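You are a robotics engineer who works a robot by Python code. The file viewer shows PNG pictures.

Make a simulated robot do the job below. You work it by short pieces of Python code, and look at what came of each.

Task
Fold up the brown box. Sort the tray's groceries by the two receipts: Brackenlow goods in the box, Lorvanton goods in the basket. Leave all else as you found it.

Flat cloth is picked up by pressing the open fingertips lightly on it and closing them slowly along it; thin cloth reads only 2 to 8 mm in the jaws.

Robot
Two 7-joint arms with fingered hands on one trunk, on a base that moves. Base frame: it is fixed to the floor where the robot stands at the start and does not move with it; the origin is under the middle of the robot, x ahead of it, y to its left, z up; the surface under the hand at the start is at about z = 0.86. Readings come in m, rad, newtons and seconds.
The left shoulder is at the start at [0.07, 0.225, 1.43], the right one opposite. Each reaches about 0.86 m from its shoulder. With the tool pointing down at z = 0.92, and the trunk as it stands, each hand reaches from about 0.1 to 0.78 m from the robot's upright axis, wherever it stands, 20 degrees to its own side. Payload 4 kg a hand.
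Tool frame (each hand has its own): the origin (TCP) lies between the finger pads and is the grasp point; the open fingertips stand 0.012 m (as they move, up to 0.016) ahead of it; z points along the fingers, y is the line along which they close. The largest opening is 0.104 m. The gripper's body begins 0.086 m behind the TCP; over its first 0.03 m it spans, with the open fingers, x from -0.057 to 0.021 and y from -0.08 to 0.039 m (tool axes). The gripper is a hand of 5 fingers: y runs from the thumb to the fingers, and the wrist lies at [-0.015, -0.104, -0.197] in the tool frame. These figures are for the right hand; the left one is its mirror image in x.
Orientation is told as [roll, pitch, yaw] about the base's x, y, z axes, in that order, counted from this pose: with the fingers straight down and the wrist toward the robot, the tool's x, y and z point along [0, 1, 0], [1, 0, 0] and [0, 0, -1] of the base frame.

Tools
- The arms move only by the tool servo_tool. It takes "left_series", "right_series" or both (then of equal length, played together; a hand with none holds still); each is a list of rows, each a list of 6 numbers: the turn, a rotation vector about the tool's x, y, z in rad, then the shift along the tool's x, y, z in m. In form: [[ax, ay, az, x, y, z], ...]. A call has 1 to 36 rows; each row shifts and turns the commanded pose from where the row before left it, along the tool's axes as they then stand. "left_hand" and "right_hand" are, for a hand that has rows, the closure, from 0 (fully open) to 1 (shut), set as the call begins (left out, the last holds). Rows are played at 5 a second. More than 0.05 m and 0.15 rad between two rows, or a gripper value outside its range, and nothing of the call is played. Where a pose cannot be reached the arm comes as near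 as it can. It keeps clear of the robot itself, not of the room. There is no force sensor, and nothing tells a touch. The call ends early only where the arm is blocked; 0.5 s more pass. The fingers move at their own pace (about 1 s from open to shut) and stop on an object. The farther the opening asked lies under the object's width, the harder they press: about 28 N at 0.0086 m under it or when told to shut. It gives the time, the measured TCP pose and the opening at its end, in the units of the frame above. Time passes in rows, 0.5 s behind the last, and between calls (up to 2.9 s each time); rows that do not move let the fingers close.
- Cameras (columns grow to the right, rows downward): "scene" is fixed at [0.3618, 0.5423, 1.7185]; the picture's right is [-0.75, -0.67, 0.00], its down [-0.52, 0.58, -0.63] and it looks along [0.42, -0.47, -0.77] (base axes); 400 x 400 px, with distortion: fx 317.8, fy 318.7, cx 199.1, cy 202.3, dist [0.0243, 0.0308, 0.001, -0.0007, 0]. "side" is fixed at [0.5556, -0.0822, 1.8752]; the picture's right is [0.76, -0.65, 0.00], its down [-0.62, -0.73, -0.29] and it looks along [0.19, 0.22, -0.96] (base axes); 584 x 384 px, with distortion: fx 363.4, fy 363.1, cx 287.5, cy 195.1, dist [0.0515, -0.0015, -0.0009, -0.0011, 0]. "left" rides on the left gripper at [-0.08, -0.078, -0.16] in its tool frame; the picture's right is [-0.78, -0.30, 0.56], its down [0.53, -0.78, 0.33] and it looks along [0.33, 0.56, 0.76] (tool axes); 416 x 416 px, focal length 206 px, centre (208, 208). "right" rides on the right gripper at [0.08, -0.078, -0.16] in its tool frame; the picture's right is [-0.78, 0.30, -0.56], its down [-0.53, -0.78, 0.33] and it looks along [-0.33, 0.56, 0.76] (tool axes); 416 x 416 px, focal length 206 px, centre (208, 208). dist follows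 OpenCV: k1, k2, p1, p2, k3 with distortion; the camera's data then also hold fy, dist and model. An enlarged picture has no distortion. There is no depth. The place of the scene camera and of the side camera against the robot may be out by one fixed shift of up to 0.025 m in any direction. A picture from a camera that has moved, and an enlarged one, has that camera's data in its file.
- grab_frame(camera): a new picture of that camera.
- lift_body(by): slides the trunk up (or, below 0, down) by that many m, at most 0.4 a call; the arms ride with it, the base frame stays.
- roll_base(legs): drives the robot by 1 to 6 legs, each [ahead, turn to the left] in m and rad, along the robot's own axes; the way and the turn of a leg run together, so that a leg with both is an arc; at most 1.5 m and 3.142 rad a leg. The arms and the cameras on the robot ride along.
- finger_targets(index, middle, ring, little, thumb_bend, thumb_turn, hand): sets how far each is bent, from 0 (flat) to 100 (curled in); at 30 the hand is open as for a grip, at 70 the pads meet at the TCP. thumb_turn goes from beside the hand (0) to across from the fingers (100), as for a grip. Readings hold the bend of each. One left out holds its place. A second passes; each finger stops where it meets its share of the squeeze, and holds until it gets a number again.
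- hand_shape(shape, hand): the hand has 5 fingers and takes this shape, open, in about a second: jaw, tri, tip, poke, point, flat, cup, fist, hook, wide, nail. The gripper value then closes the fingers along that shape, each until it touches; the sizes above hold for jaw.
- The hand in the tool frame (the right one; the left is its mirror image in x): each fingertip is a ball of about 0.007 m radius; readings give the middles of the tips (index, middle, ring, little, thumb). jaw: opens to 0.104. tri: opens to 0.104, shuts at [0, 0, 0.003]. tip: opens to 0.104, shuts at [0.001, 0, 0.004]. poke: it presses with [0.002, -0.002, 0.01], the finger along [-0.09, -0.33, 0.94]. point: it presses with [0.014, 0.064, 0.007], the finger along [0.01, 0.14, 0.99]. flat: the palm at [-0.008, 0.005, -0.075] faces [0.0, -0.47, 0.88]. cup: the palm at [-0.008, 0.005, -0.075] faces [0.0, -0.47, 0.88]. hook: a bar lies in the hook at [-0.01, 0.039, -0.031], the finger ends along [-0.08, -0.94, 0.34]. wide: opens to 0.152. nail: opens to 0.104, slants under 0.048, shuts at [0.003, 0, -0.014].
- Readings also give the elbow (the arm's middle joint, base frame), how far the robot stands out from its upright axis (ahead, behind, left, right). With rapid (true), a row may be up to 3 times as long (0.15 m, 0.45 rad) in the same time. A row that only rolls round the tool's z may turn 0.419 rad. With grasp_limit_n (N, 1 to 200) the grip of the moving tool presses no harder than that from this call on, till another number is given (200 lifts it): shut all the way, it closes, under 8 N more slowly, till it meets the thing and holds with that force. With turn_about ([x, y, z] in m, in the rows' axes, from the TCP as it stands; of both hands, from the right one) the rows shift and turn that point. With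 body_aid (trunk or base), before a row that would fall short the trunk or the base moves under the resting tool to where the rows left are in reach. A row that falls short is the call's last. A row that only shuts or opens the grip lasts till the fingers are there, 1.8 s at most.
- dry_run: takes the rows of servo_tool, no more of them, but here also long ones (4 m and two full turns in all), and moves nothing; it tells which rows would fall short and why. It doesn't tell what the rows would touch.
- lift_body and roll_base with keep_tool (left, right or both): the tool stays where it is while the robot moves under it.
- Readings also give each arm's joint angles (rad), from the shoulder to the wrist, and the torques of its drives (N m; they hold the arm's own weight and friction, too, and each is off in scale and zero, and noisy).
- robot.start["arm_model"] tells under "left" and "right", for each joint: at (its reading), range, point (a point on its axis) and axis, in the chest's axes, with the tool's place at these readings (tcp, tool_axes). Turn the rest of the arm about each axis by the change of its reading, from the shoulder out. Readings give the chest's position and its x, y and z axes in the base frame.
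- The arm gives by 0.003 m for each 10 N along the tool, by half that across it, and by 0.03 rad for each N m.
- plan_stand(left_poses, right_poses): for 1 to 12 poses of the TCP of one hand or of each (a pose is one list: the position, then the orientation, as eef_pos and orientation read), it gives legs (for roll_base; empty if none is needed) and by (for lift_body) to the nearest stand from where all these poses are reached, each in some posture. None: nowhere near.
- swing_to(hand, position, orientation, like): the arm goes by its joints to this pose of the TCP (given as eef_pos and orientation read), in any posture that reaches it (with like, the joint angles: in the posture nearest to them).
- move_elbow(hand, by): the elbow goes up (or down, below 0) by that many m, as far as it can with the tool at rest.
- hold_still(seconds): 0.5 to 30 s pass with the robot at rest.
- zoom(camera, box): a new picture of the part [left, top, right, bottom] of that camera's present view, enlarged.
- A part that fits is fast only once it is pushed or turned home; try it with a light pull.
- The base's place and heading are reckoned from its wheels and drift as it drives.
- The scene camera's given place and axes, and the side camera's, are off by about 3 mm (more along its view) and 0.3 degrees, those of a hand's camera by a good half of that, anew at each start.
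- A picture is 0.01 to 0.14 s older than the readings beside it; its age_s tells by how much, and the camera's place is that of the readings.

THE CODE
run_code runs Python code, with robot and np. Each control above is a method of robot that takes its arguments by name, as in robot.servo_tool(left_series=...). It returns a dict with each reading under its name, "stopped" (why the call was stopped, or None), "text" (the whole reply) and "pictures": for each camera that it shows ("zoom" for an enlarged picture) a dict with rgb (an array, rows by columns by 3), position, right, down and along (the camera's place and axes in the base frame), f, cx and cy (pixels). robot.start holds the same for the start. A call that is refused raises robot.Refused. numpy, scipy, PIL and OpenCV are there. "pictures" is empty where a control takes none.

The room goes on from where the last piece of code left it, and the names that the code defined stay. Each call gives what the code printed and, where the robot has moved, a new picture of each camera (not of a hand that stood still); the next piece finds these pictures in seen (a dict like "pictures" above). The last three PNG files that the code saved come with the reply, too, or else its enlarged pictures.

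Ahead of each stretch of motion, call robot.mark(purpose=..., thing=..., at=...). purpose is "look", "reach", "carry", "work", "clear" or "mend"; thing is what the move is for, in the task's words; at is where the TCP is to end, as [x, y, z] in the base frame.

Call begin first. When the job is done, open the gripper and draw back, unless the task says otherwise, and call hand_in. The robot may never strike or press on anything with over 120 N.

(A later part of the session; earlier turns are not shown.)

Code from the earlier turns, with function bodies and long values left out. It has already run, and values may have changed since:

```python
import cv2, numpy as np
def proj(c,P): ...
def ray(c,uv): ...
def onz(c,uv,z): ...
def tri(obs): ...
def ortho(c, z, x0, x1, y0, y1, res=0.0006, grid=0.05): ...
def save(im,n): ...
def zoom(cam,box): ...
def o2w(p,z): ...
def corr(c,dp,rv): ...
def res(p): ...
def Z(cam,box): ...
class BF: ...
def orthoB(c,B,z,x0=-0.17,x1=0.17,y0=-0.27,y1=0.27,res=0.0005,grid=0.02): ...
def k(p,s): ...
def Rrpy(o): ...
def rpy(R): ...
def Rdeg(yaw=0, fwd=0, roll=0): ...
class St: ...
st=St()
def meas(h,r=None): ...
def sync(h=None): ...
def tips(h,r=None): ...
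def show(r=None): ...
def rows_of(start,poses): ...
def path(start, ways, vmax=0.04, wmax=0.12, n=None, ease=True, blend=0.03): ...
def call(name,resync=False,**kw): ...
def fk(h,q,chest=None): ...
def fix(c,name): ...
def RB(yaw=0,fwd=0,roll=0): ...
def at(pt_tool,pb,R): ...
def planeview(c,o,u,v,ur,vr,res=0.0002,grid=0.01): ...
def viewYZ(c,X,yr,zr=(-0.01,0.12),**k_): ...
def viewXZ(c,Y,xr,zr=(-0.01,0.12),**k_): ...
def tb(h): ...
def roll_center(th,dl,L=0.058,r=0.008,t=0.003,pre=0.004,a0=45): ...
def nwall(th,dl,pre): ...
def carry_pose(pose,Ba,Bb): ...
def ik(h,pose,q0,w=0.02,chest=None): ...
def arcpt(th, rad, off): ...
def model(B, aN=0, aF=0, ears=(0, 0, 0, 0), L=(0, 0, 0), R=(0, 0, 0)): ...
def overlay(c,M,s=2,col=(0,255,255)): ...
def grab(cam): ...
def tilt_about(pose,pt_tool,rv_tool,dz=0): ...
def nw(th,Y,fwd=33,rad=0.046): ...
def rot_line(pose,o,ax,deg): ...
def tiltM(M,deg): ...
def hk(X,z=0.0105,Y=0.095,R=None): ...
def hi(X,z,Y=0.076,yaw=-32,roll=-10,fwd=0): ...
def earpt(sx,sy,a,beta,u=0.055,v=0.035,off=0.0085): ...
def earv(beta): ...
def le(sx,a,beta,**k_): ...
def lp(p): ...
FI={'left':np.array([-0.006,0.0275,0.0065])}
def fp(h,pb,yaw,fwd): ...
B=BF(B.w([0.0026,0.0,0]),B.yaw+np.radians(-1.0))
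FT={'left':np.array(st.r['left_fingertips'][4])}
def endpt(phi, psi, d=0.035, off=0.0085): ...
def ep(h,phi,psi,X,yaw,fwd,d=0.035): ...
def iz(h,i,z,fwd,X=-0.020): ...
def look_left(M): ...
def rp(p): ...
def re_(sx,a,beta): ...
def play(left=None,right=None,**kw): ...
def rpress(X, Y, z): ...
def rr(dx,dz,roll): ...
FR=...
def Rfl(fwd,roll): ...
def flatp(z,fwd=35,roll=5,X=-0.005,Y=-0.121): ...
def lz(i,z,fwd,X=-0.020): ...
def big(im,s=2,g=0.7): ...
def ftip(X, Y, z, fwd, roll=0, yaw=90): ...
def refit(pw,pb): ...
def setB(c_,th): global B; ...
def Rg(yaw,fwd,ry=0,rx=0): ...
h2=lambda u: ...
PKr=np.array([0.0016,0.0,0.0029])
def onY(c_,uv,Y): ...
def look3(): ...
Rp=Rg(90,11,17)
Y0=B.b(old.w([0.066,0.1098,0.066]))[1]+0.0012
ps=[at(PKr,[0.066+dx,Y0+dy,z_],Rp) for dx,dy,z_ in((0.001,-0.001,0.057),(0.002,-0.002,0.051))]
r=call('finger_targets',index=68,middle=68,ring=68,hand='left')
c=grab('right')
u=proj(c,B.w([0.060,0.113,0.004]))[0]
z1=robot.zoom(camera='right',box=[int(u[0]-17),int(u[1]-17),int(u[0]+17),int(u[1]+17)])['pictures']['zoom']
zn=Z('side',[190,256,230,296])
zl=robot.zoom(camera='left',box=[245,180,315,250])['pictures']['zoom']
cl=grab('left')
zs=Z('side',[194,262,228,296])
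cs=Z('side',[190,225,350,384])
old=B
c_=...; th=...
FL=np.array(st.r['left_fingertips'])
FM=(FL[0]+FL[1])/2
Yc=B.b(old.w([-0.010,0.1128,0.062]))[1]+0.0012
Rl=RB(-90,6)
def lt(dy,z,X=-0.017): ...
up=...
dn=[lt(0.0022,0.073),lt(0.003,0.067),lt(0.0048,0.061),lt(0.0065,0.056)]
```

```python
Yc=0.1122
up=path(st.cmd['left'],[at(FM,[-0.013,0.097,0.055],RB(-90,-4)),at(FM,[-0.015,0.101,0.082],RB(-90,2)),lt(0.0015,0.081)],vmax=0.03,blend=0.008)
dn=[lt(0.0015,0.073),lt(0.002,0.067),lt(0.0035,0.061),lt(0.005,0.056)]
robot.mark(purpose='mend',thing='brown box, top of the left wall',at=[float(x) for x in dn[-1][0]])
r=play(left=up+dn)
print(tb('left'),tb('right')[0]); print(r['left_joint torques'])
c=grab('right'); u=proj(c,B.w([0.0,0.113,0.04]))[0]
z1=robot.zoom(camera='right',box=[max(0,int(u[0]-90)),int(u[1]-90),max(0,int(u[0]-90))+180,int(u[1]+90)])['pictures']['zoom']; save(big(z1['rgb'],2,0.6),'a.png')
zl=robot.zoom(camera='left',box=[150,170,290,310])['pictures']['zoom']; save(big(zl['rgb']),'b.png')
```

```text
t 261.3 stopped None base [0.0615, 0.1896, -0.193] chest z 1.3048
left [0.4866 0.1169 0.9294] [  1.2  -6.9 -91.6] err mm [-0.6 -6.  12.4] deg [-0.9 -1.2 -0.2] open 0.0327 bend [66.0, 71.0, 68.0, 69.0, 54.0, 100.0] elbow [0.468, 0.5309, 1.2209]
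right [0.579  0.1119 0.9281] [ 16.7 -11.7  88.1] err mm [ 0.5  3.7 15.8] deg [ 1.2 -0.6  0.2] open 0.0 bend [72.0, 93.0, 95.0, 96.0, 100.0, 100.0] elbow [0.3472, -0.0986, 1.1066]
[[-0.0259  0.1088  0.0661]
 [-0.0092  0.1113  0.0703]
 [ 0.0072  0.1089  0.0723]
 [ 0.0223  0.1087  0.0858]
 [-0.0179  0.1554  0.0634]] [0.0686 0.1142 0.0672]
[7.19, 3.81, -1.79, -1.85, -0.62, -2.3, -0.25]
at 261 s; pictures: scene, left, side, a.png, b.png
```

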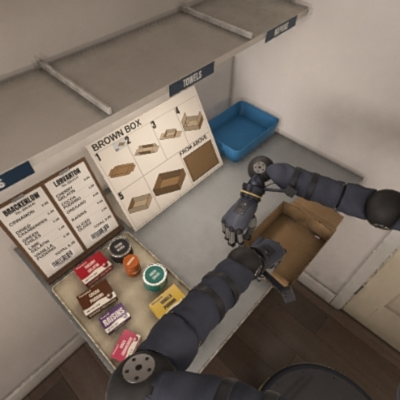

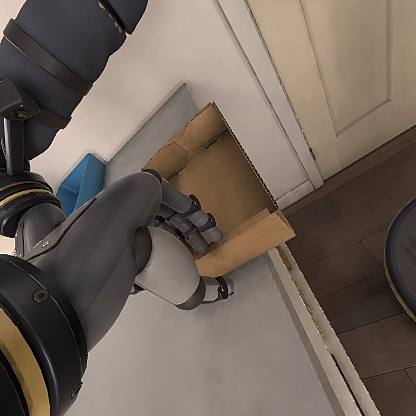

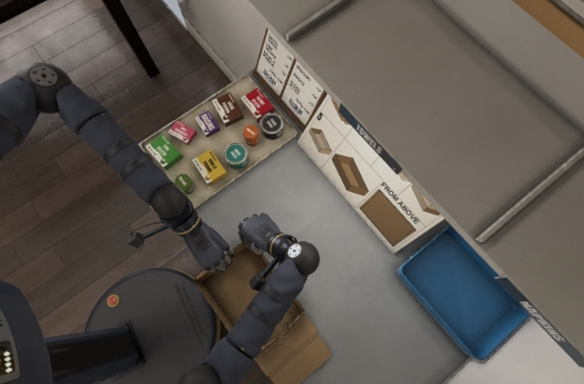

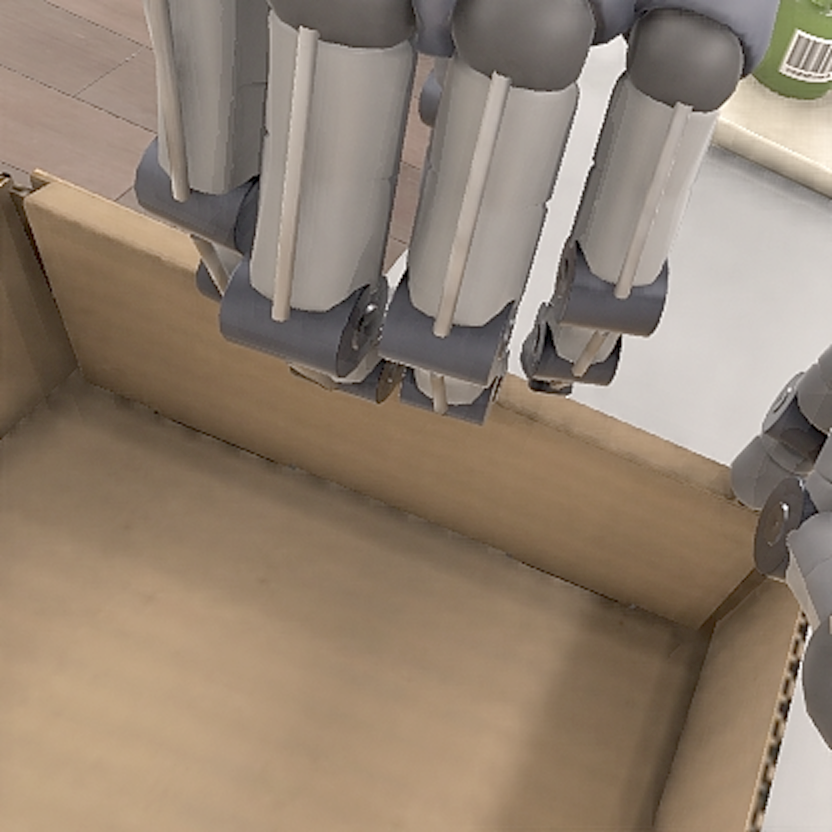

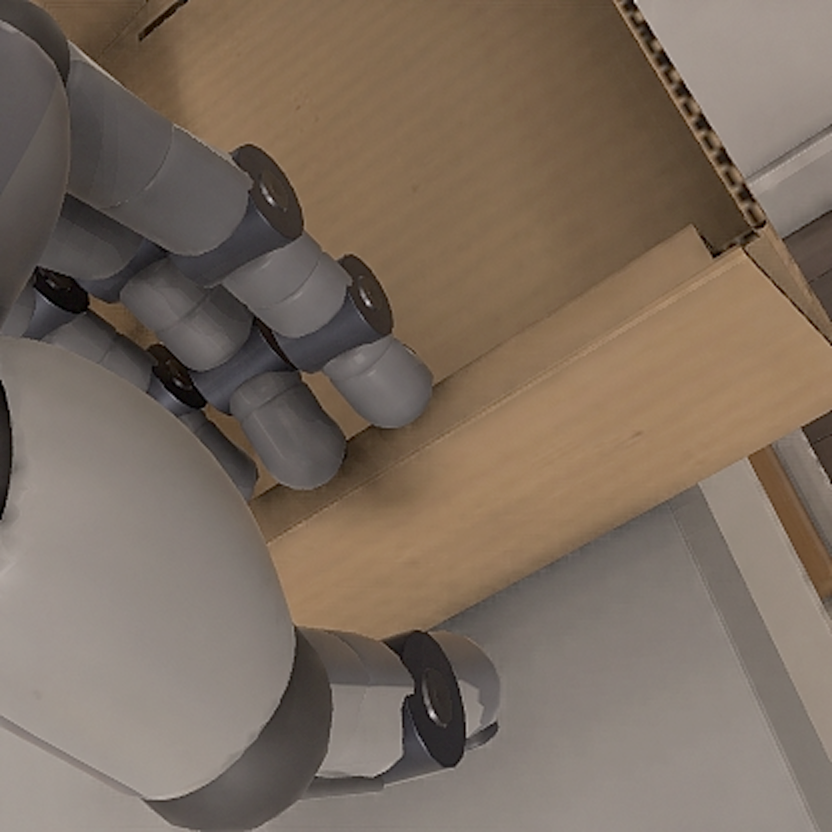

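```python
def tabs(cam='right',sy=1,w=22,names=('a.png','b.png')):
    c=grab(cam); out=[]
    for X,n in zip((-0.045,0.045),names):
        u=proj(c,B.w([X,sy*0.110,0.005]))[0]; x0=int(np.clip(u[0]-w,0,416-2*w)); y0=int(np.clip(u[1]-w,0,416-2*w))
        z1=robot.zoom(camera=cam,box=[x0,y0,x0+2*w,y0+2*w])['pictures']['zoom']; save(big(z1['rgb'],2,0.55),n); out.append(z1)
    return out
tabs()
zl=robot.zoom(camera='left',box=[250,190,300,240])['pictures']['zoom']; save(big(zl['rgb']),'c.png')
```

```text
at 261 s; pictures: a.png, b.png, c.png
```

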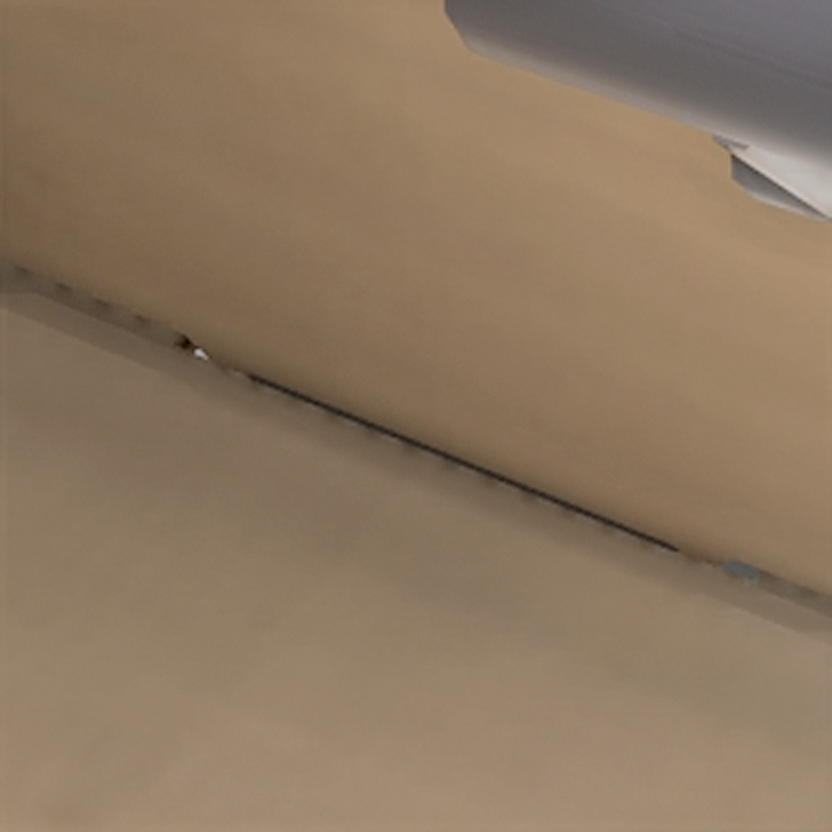

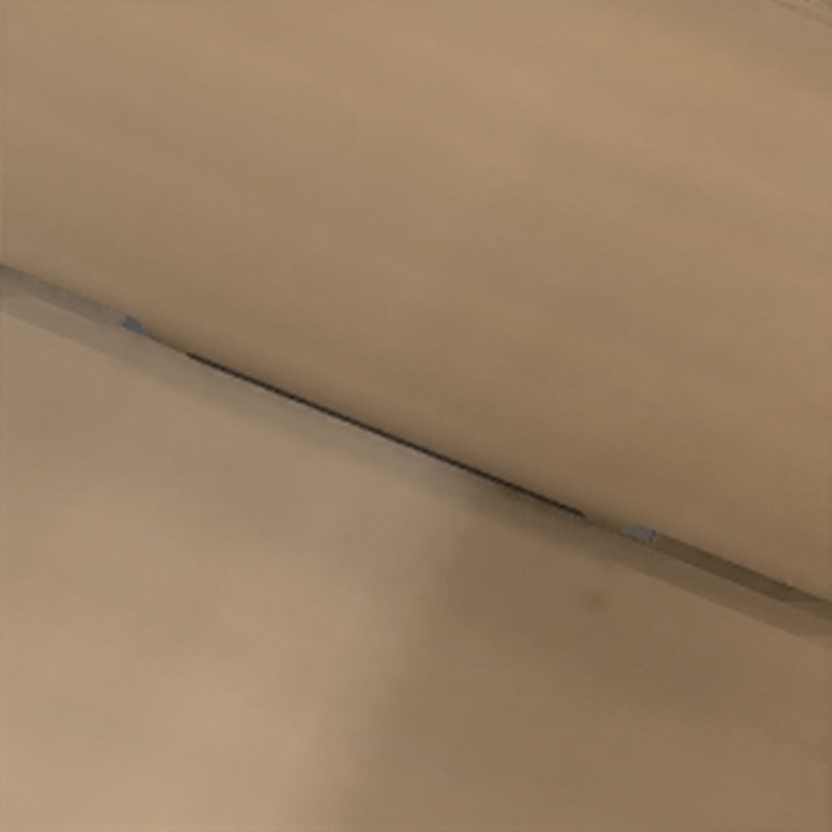

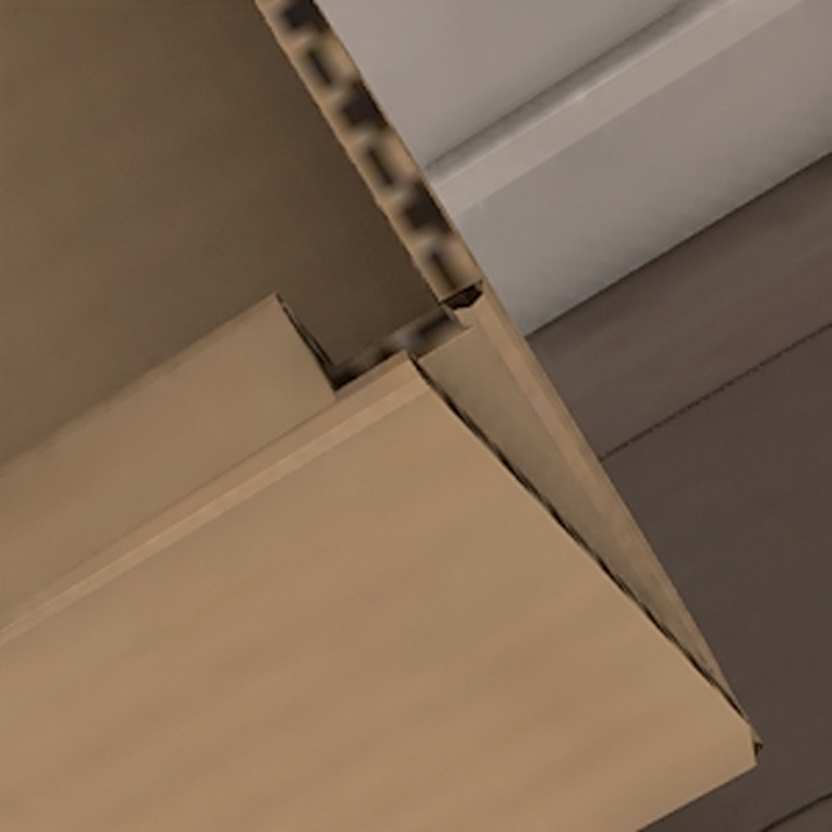

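```python
pc,Rc=st.cmd['right']; pm,_=meas('right')
l1=[(np.array([pc[0],pc[1]+0.003,pc[2]+0.011]),Rc),(np.array([pc[0],pc[1]+0.004,pc[2]+0.030]),Rc)]
pre=(B.w([-0.016,-0.160,0.086]),Rfl(20,4))
go=path(l1[-1],[at(PKr,[0.070,0.07,0.105],Rg(90,11,14)),pre],vmax=0.048,blend=0.025)
fin=flatp(0.046,35,Y=-0.116)
robot.mark(purpose='mend',thing='brown box, side walls',at=[float(x) for x in fin[0]])
r=play(right=l1+go,quiet=True)
r=call('hand_shape',shape='flat',hand='right'); show()
print(tb('left'))
c=grab('right'); u=proj(c,B.w([-0.01,0.11,0.02]))[0]
z1=robot.zoom(camera='right',box=[int(u[0]-40),int(u[1]-40),int(u[0]+40),int(u[1]+40)])['pictures']['zoom']; save(big(z1['rgb'],2,0.55),'a.png')
MM=model(B,84,84,ears=(90,82,90,82),L=(90,80,100))
z=Z('side',[190,225,350,384]); save(overlay(z,MM,2),'c.png')
```

```text
t 265.2 stopped None base [0.0615, 0.1896, -0.193] chest z 1.3056
left [0.489  0.1167 0.9253] [  0.9  -6.5 -91.3] err mm [ 1.8 -6.2  8.3] deg [-0.6 -0.9  0.1] open 0.0319 bend [67.0, 73.0, 67.0, 69.0, 55.0, 100.0] elbow [0.4669, 0.53, 1.2201]
right [ 0.485  -0.166   0.9464] [  4.5 -20.2  87. ] err mm [ 0.  -3.9  1.4] deg [ 0.2  0.2 -0.2] open 0.0 bend [0.0, 5.0, 4.0, 17.0, 76.0, 29.0] elbow [0.204, -0.2672, 1.0915]
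[[-0.0213  0.108   0.0635]
 [-0.0084  0.1158  0.071 ]
 [ 0.0082  0.1081  0.0685]
 [ 0.0248  0.1086  0.0814]
 [-0.0157  0.1553  0.0595]]
at 265 s; pictures: scene, right, left, side, a.png, c.png
```

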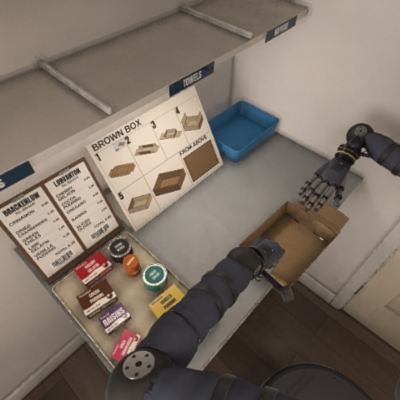

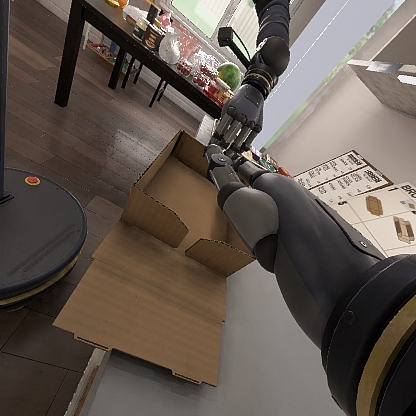

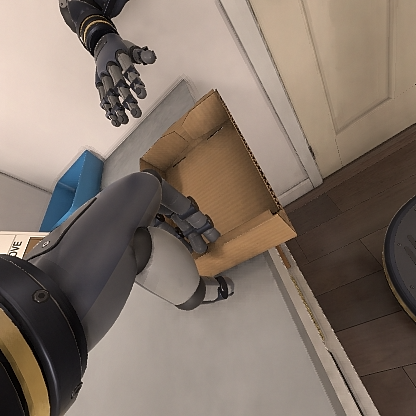

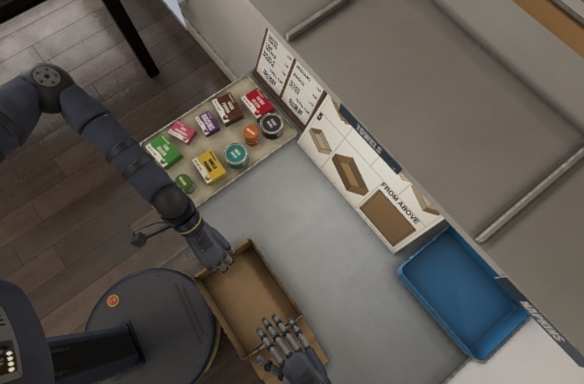

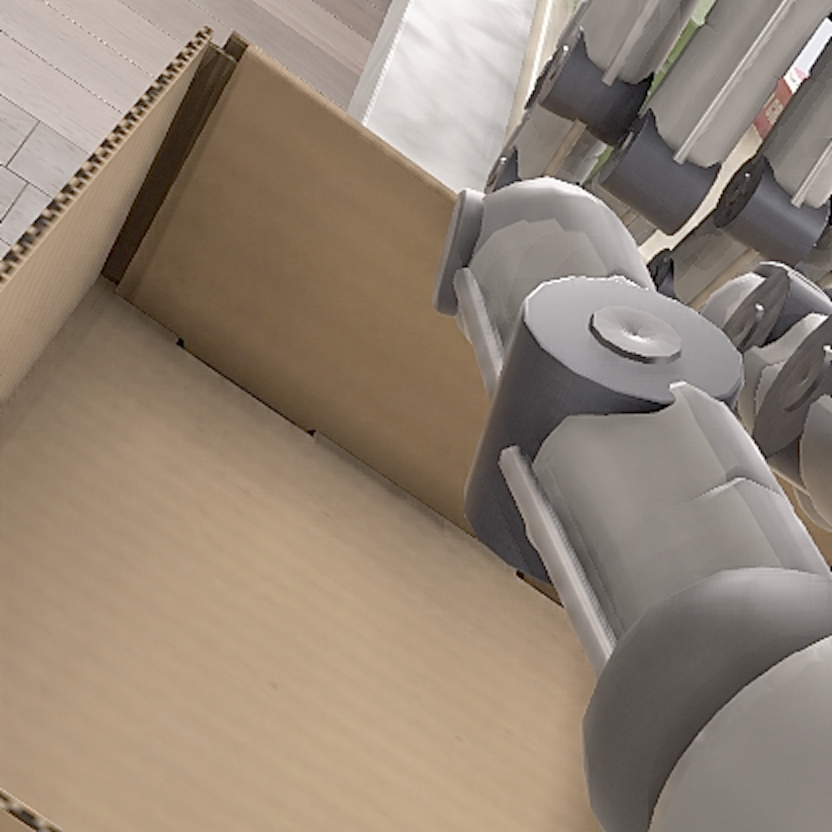

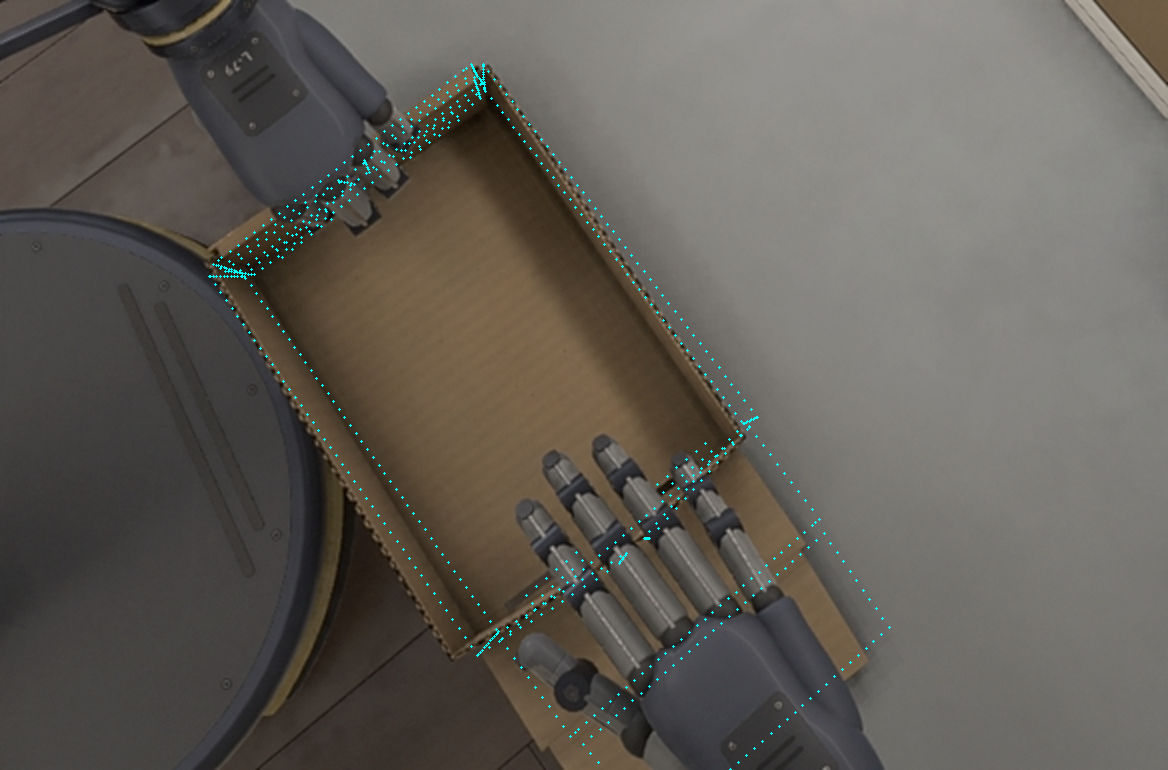

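```python
pts=[onz(z,h2(u),0.862) for u in[(508,607),(806,546),(867,658),(541,748)]]; pl=[onz(z,h2(u),0.921) for u in[(209,254),(477,68)]]
c_,th=refit(pts+pl,[[-.060,-.1125],[.083,-.177],[.077,-.240],[-.083,-.177],[-.083,.1185],[.083,.1185]]); setB(c_,th)
fin=flatp(0.046,35,X=-0.003,Y=-0.116)
ps=path(st.cmd['right'],[flatp(0.074,35,X=-0.003,Y=-0.122)],vmax=0.035,wmax=0.09)+[flatp(z_,35,X=-0.003,Y=y_) for z_,y_ in((0.064,-0.121),(0.056,-0.119),(0.050,-0.117))]+[fin]*3
pc,Rc=st.cmd['left']; n=len(ps)
ls=[(pc,Rc)]*(n-3)+[(pc+[0,0.001*k,-0.003*k],Rc) for k in(1,2,3)]
play(left=ls,right=ps,dry=True)
r=play(left=ls,right=ps)
print([l for l in r['text'].split('\n') if not l.startswith(('left_','right_','chest'))])
print(tb('left')); print(tb('right'))
MM=model(B,90,90,ears=(90,82,90,82),L=(90,90,90))
z=Z('side',[190,225,350,384]); save(overlay(z,MM,2),'c.png')
zl=robot.zoom(camera='left',box=[250,190,300,240])['pictures']['zoom']; save(big(zl['rgb']),'b.png')
c=grab('right'); u=proj(c,B.w([-0.05,0.11,0.055]))[0]
z1=robot.zoom(camera='right',box=[int(u[0]-30),int(u[1]-30),int(u[0]+30),int(u[1]+30)])['pictures']['zoom']; save(big(z1['rgb'],2,0.55),'a.png')
```

```text
res mm [[-0.3, -0.2], [-0.5, 1.5], [0.2, -0.2], [0.2, -0.1], [0.2, -0.5], [0.2, -0.7]] c [ 0.4995 -0.0023] yaw -4.39
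every row is in reach
left fingertips at the last pose, as now bent (base frame): [[0.484, 0.114, 0.903], [0.497, 0.119, 0.911], [0.515, 0.112, 0.907], [0.53, 0.112, 0.921], [0.49, 0.16, 0.9]]
right fingertips at the last pose, as now bent (base frame): [[0.474, -0.063, 0.913], [0.495, -0.055, 0.91], [0.517, -0.065, 0.909], [0.536, -0.093, 0.899], [0.439, -0.107, 0.913]]
t 268.1 stopped None base [0.0615, 0.1896, -0.193] chest z 1.3055
left [0.4879 0.1172 0.9212] [  1.3  -7.  -91.5] err mm [ 0.7 -8.7 13.2] deg [-1.1 -1.2 -0.1] open 0.0319 bend [68.0, 75.0, 67.0, 69.0, 55.0, 100.0] elbow [0.4612, 0.5314, 1.2185]
right [ 0.4748 -0.1289  0.8456] [  5.2 -36.   82.6] err mm [ 1.  -3.   9.8] deg [ 1.  -0.9 -0. ] open 0.0 bend [1.0, 0.0, 0.0, 0.0, 72.0, 0.0] elbow [0.2187, -0.2205, 1.0586]
['t: 268.1', "left joints allow a turn about the tool's z of: [0.0, 0.0]", "right joints allow a turn about the tool's z of: [4.712, -1.047]", 'trunk travel left (down, up): [-0.8, 0.14]', 'robot x, y, heading: [0.0615, 0.1896, -0.193]', 'stands out: [0.564, 0.27, 0.481, 0.48]']
[[-0.0224  0.1078  0.0593]
 [-0.0095  0.1184  0.0686]
 [ 0.0081  0.1092  0.0644]
 [ 0.0224  0.1104  0.0777]
 [-0.0203  0.1547  0.0551]]
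[[-0.0206 -0.0642  0.0598]
 [ 0.0009 -0.0537  0.0648]
 [ 0.0228 -0.0632  0.0605]
 [ 0.0448 -0.0879  0.0597]
 [-0.0455 -0.1086  0.063 ]]
at 268 s; pictures: scene, right, left, side, c.png, b.png, a.png
```

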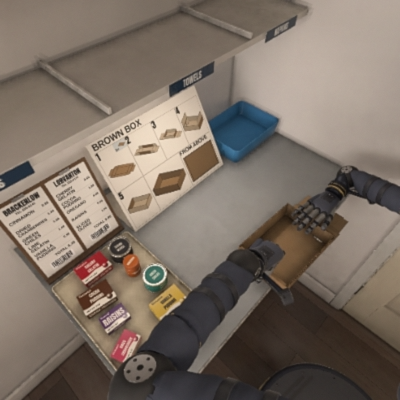

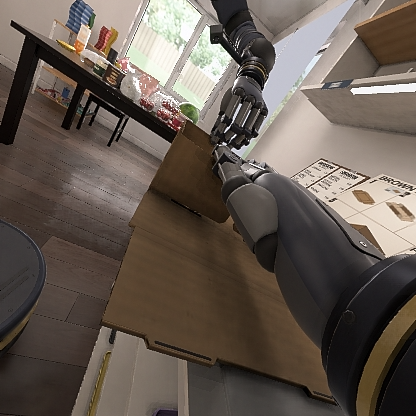

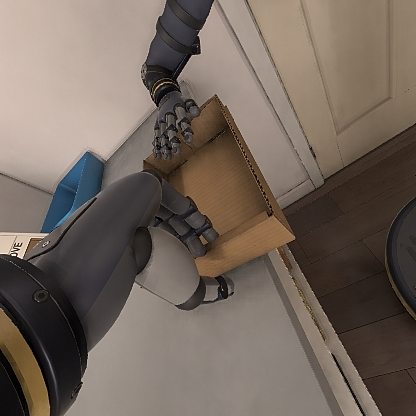

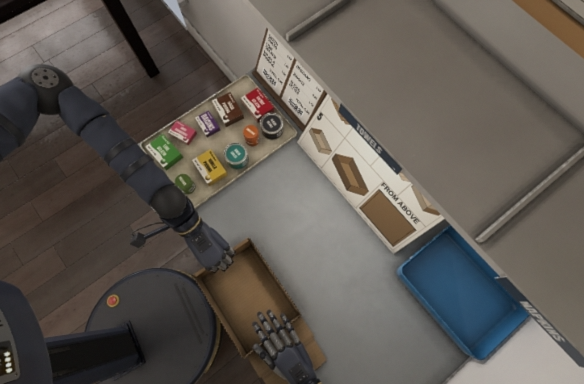

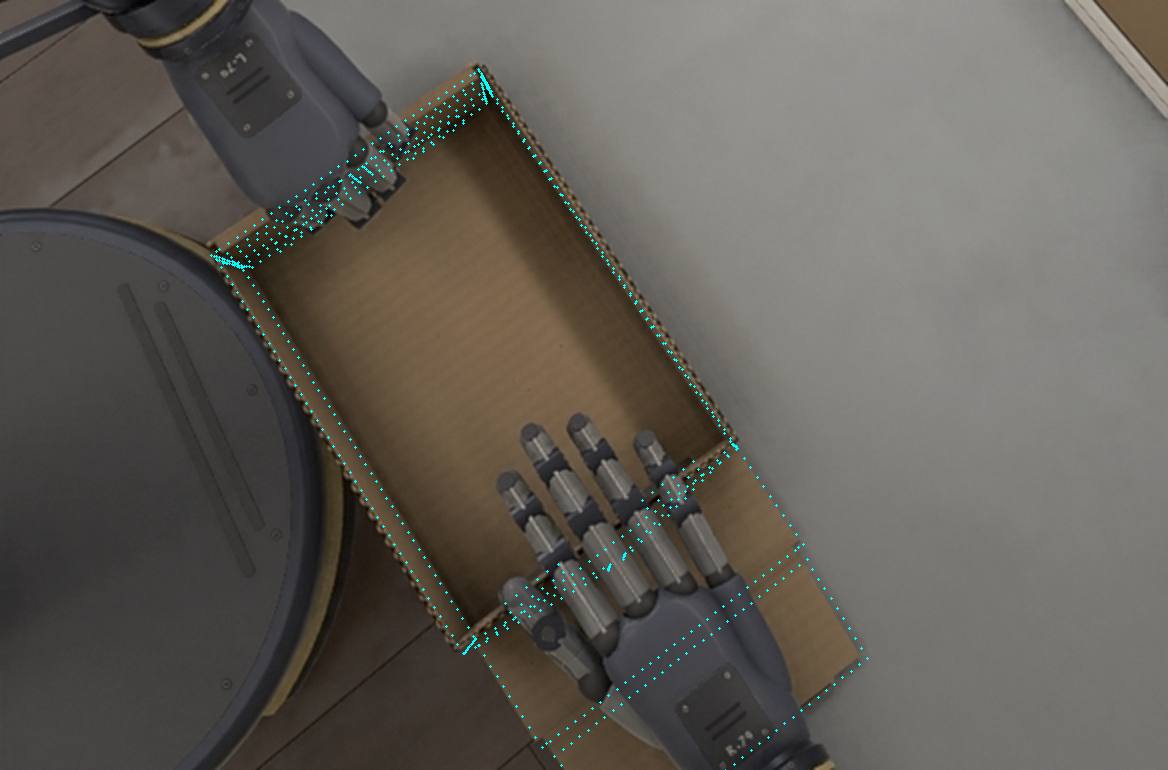

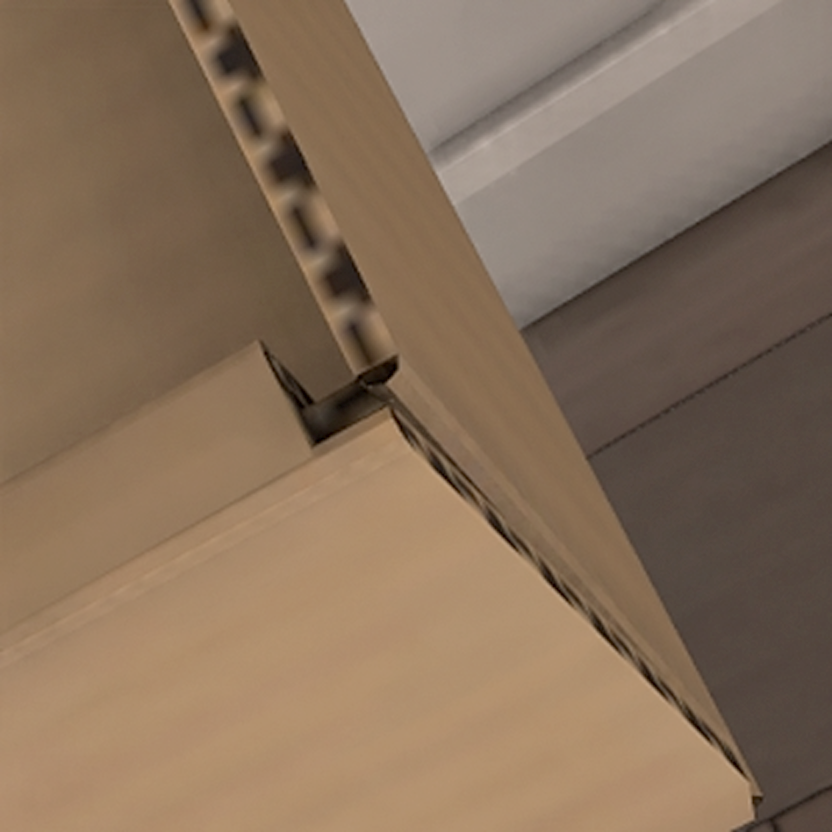

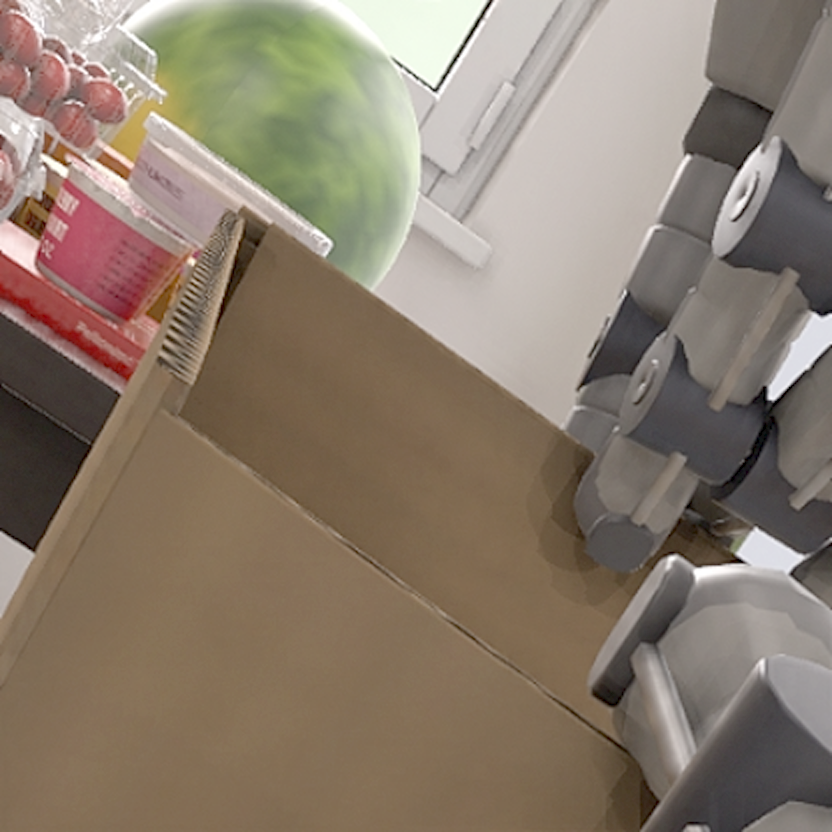

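```python
FI['right']=FI['left']*[-1,1,1]; FT['right']=FT['left']*[-1,1,1]
RL=[(8,4,-.066,26,55),(16,8,-.064,32,54),(24,12,-.062,38,52),(32,16,-.058,45,48),(40,20,-.053,52,44),(48,22,-.047,59,39),(56,24,-.040,66,34),(64,25,-.033,73,29),(72,27,-.027,80,24),(80,30,-.022,86,20),(88,36,-.020,90,17)]
def rlift(): return [ep('right',a,b,X,y,f,0.045) for a,b,X,y,f in RL]+[ep('right',91,b,-0.020,90,f,d) for b,f,d in((50,15,.044),(65,11,.042),(80,7,.039))]
s_in=fp('right',[-0.066,-0.228,-0.022],22,55)
s_out=fp('right',[-0.122,-0.236,-0.014],22,54)
go=path(st.cmd['right'],[flatp(0.085,35,X=-0.006,Y=-0.122),(B.w([-0.105,-0.190,0.020]),RB(58,42)),s_out],vmax=0.04,wmax=0.13,blend=0.02)
q=st.r['right_joint angles']
for ps_ in go+[s_in]+rlift():
    q,e=ik('right',ps_,q); P=fk('right',q)[2]
    print(np.round(B.b(ps_[0]+ps_[1]@FI['right']),3),'flat tips minz/maxX',np.round([min(B.b(ps_[0]+ps_[1]@f)[2] for f in FR),max(B.b(ps_[0]+ps_[1]@f)[0] for f in FR)],3),'wr',np.round(P[5],3),'elb',np.round(P[3],2),'cam',np.round(ps_[0]+ps_[1]@[0.08,-0.078,-0.16],2),round(e,3),np.round(q[[3,5]],2))
play(right=go+[s_in]+rlift(),dry=True)
```

```text
[-0.023 -0.104  0.009] flat tips minz/maxX [0.066 0.043] wr [ 0.481 -0.329  0.955] elb [ 0.21 -0.22  1.06] cam [ 0.39 -0.28  0.95] 0.0 [ 0.84 -1.73]
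[-0.031 -0.113  0.029] flat tips minz/maxX [0.086 0.035] wr [ 0.459 -0.337  0.973] elb [ 0.18 -0.24  1.05] cam [ 0.37 -0.28  0.97] 0.0 [ 1.  -1.7]
[-0.046 -0.124  0.03 ] flat tips minz/maxX [0.09  0.019] wr [ 0.416 -0.348  0.971] elb [ 0.13 -0.24  1.05] cam [ 0.33 -0.28  0.96] 0.0 [ 1.14 -1.61]
[-0.061 -0.137  0.032] flat tips minz/maxX [0.092 0.003] wr [ 0.372 -0.355  0.967] elb [ 0.09 -0.24  1.04] cam [ 0.3  -0.28  0.96] 0.0 [ 1.25 -1.53]
[-0.076 -0.149  0.033] flat tips minz/maxX [ 0.093 -0.014] wr [ 0.33  -0.36   0.963] elb [ 0.06 -0.24  1.04] cam [ 0.26 -0.28  0.95] 0.0 [ 1.34 -1.45]
[-0.091 -0.162  0.035] flat tips minz/maxX [ 0.094 -0.033] wr [ 0.288 -0.361  0.958] elb [ 0.02 -0.23  1.04] cam [ 0.23 -0.27  0.95] 0.0 [ 1.41 -1.39]
[-0.1   -0.174  0.031] flat tips minz/maxX [ 0.089 -0.046] wr [ 0.254 -0.36   0.947] elb [-0.   -0.21  1.03] cam [ 0.21 -0.27  0.94] 0.0 [ 1.44 -1.34]
[-0.104 -0.186  0.022] flat tips minz/maxX [ 0.08  -0.056] wr [ 0.227 -0.357  0.93 ] elb [-0.02 -0.19  1.03] cam [ 0.19 -0.26  0.92] 0.0 [ 1.43 -1.3 ]
[-0.108 -0.198  0.013] flat tips minz/maxX [ 0.07  -0.062] wr [ 0.201 -0.351  0.912] elb [-0.03 -0.17  1.02] cam [ 0.18 -0.25  0.9 ] 0.0 [ 1.41 -1.26]
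[-0.112 -0.21   0.004] flat tips minz/maxX [ 0.061 -0.07 ] wr [ 0.178 -0.343  0.894] elb [-0.03 -0.15  1.02] cam [ 0.17 -0.24  0.89] 0.0 [ 1.39 -1.24]
[-0.117 -0.222 -0.004] flat tips minz/maxX [ 0.052 -0.079] wr [ 0.158 -0.333  0.877] elb [-0.04 -0.13  1.01] cam [ 0.16 -0.23  0.87] 0.0 [ 1.36 -1.21]
[-0.12  -0.232 -0.011] flat tips minz/maxX [ 0.045 -0.086] wr [ 0.144 -0.325  0.863] elb [-0.04 -0.12  1.01] cam [ 0.15 -0.22  0.86] 0.0 [ 1.33 -1.2 ]
[-0.122 -0.236 -0.014] flat tips minz/maxX [ 0.041 -0.089] wr [ 0.138 -0.321  0.857] elb [-0.04 -0.11  1.01] cam [ 0.15 -0.22  0.86] 0.0 [ 1.32 -1.2 ]
[-0.066 -0.228 -0.022] flat tips minz/maxX [ 0.033 -0.035] wr [ 0.194 -0.317  0.845] elb [ 0.01 -0.12  0.99] cam [ 0.21 -0.21  0.85] 0.0 [ 1.22 -1.16]
[-0.066 -0.229  0.012] flat tips minz/maxX [ 0.067 -0.033] wr [ 0.201 -0.333  0.879] elb [-0.   -0.14  1.  ] cam [ 0.21 -0.23  0.88] 0.0 [ 1.32 -1.16]
[-0.064 -0.226  0.031] flat tips minz/maxX [ 0.086 -0.027] wr [ 0.216 -0.352  0.902] elb [-0.   -0.16  1.01] cam [ 0.21 -0.25  0.9 ] 0.0 [ 1.35 -1.2 ]
[-0.062 -0.219  0.048] flat tips minz/maxX [ 0.105 -0.021] wr [ 0.234 -0.366  0.928] elb [ 0.   -0.18  1.02] cam [ 0.22 -0.26  0.93] 0.0 [ 1.38 -1.23]
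[-0.058 -0.21   0.065] flat tips minz/maxX [ 0.122 -0.012] wr [ 0.259 -0.377  0.961] elb [ 0.01 -0.21  1.03] cam [ 0.23 -0.28  0.96] 0.0 [ 1.42 -1.26]
[-0.053 -0.198  0.079] flat tips minz/maxX [ 0.138 -0.001] wr [ 0.289 -0.382  0.992] elb [ 0.02 -0.23  1.04] cam [ 0.25 -0.28  0.98] 0.0 [ 1.45 -1.29]
[-0.047 -0.185  0.09 ] flat tips minz/maxX [0.15  0.011] wr [ 0.323 -0.381  1.023] elb [ 0.04 -0.25  1.05] cam [ 0.27 -0.29  1.01] 0.0 [ 1.47 -1.34]
[-0.04  -0.17   0.099] flat tips minz/maxX [0.159 0.022] wr [ 0.36  -0.373  1.051] elb [ 0.07 -0.27  1.06] cam [ 0.3  -0.29  1.04] 0.0 [ 1.48 -1.39]
[-0.033 -0.155  0.106] flat tips minz/maxX [0.164 0.031] wr [ 0.397 -0.359  1.077] elb [ 0.1  -0.28  1.07] cam [ 0.32 -0.29  1.06] 0.0 [ 1.48 -1.46]
[-0.027 -0.138  0.11 ] flat tips minz/maxX [0.162 0.037] wr [ 0.432 -0.339  1.099] elb [ 0.13 -0.28  1.08] cam [ 0.35 -0.28  1.08] 0.0 [ 1.47 -1.53]
[-0.022 -0.121  0.111] flat tips minz/maxX [0.159 0.04 ] wr [ 0.461 -0.314  1.114] elb [ 0.15 -0.28  1.08] cam [ 0.37 -0.26  1.09] 0.0 [ 1.47 -1.59]
[-0.02  -0.1    0.109] flat tips minz/maxX [0.153 0.04 ] wr [ 0.479 -0.286  1.121] elb [ 0.17 -0.27  1.08] cam [ 0.39 -0.24  1.09] 0.0 [ 1.49 -1.62]
[-0.02  -0.086  0.101] flat tips minz/maxX [0.143 0.04 ] wr [ 0.48  -0.266  1.12 ] elb [ 0.17 -0.27  1.08] cam [ 0.39 -0.22  1.09] 0.0 [ 1.53 -1.59]
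[-0.02  -0.079  0.091] flat tips minz/maxX [0.128 0.04 ] wr [ 0.482 -0.247  1.122] elb [ 0.17 -0.26  1.08] cam [ 0.39 -0.21  1.09] 0.0 [ 1.56 -1.57]
[-0.02  -0.076  0.08 ] flat tips minz/maxX [0.112 0.04 ] wr [ 0.483 -0.232  1.122] elb [ 0.18 -0.26  1.08] cam [ 0.39 -0.19  1.09] 0.0 [ 1.59 -1.55]
every row is in reach
right fingertips at the last pose, as now bent (base frame): [[0.473, -0.015, 0.973], [0.496, -0.005, 0.974], [0.517, -0.015, 0.977], [0.537, -0.038, 0.989], [0.446, -0.051, 0.997]]
at 268 s; pictures: scene, side
```

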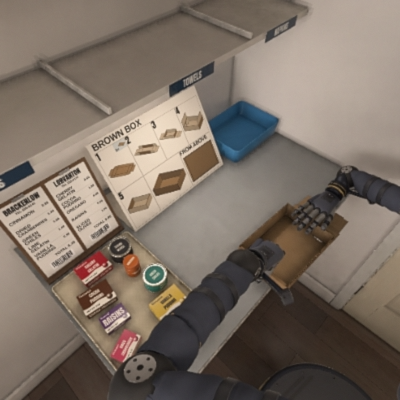

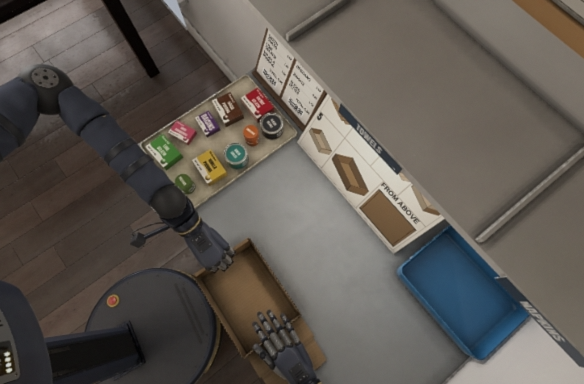

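```python
RL=[(8,4,-.066,25,55),(16,8,-.064,29,54),(24,12,-.062,33,51),(32,16,-.058,38,47),(40,20,-.053,44,42),(48,22,-.047,51,37),(56,24,-.040,59,32),(64,25,-.033,67,27),(72,27,-.027,75,23),(80,30,-.022,83,20),(88,36,-.020,90,17)]
n=len(go)
pc,Rc=st.cmd['left']
Lup=(B.w([0.005,0.047,0.092]),RB(-88,-1))
ls=path(st.cmd['left'],[(pc+[0,0,0.048],Rc),Lup],n=7,blend=0.015)
robot.mark(purpose='reach',thing='brown box, right end flap',at=[float(x) for x in s_in[0]])
r=play(left=ls,right=go,lh=0.35)
r=call('hand_shape',shape='jaw',hand='right')
MM=model(B,86,86,ears=(90,85,90,85),L=(90,90,90))
z=Z('side',[190,225,350,384]); save(overlay(z,MM,2),'c.png')
c=grab('right'); save(overlay(c,MM,2),'a.png')
zs=Z('side',[222,232,268,278]); save(big(zs['rgb']),'b.png')
```

```text
t 272.0 stopped None base [0.0615, 0.1896, -0.193] chest z 1.3039
left [0.5081 0.0417 0.9498] [  0.1   1.1 -92.2] err mm [-0.  -2.5 -1.2] deg [ 0.1 -0.1  0.1] open 0.0667 bend [44.0, 44.0, 44.0, 44.0, 45.0, 99.0] elbow [0.4956, 0.4378, 1.2394]
right [ 0.3434 -0.2426  0.825 ] [  0.1 -53.7  17.6] err mm [-0.6 -3.1 -0.5] deg [-0.   0.3  0.1] open 0.0 bend [1.0, 0.0, 0.0, 1.0, 70.0, 0.0] elbow [-0.0423, -0.1192, 1.0131]
at 273 s; pictures: scene, right, left, side, c.png, a.png, b.png
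```

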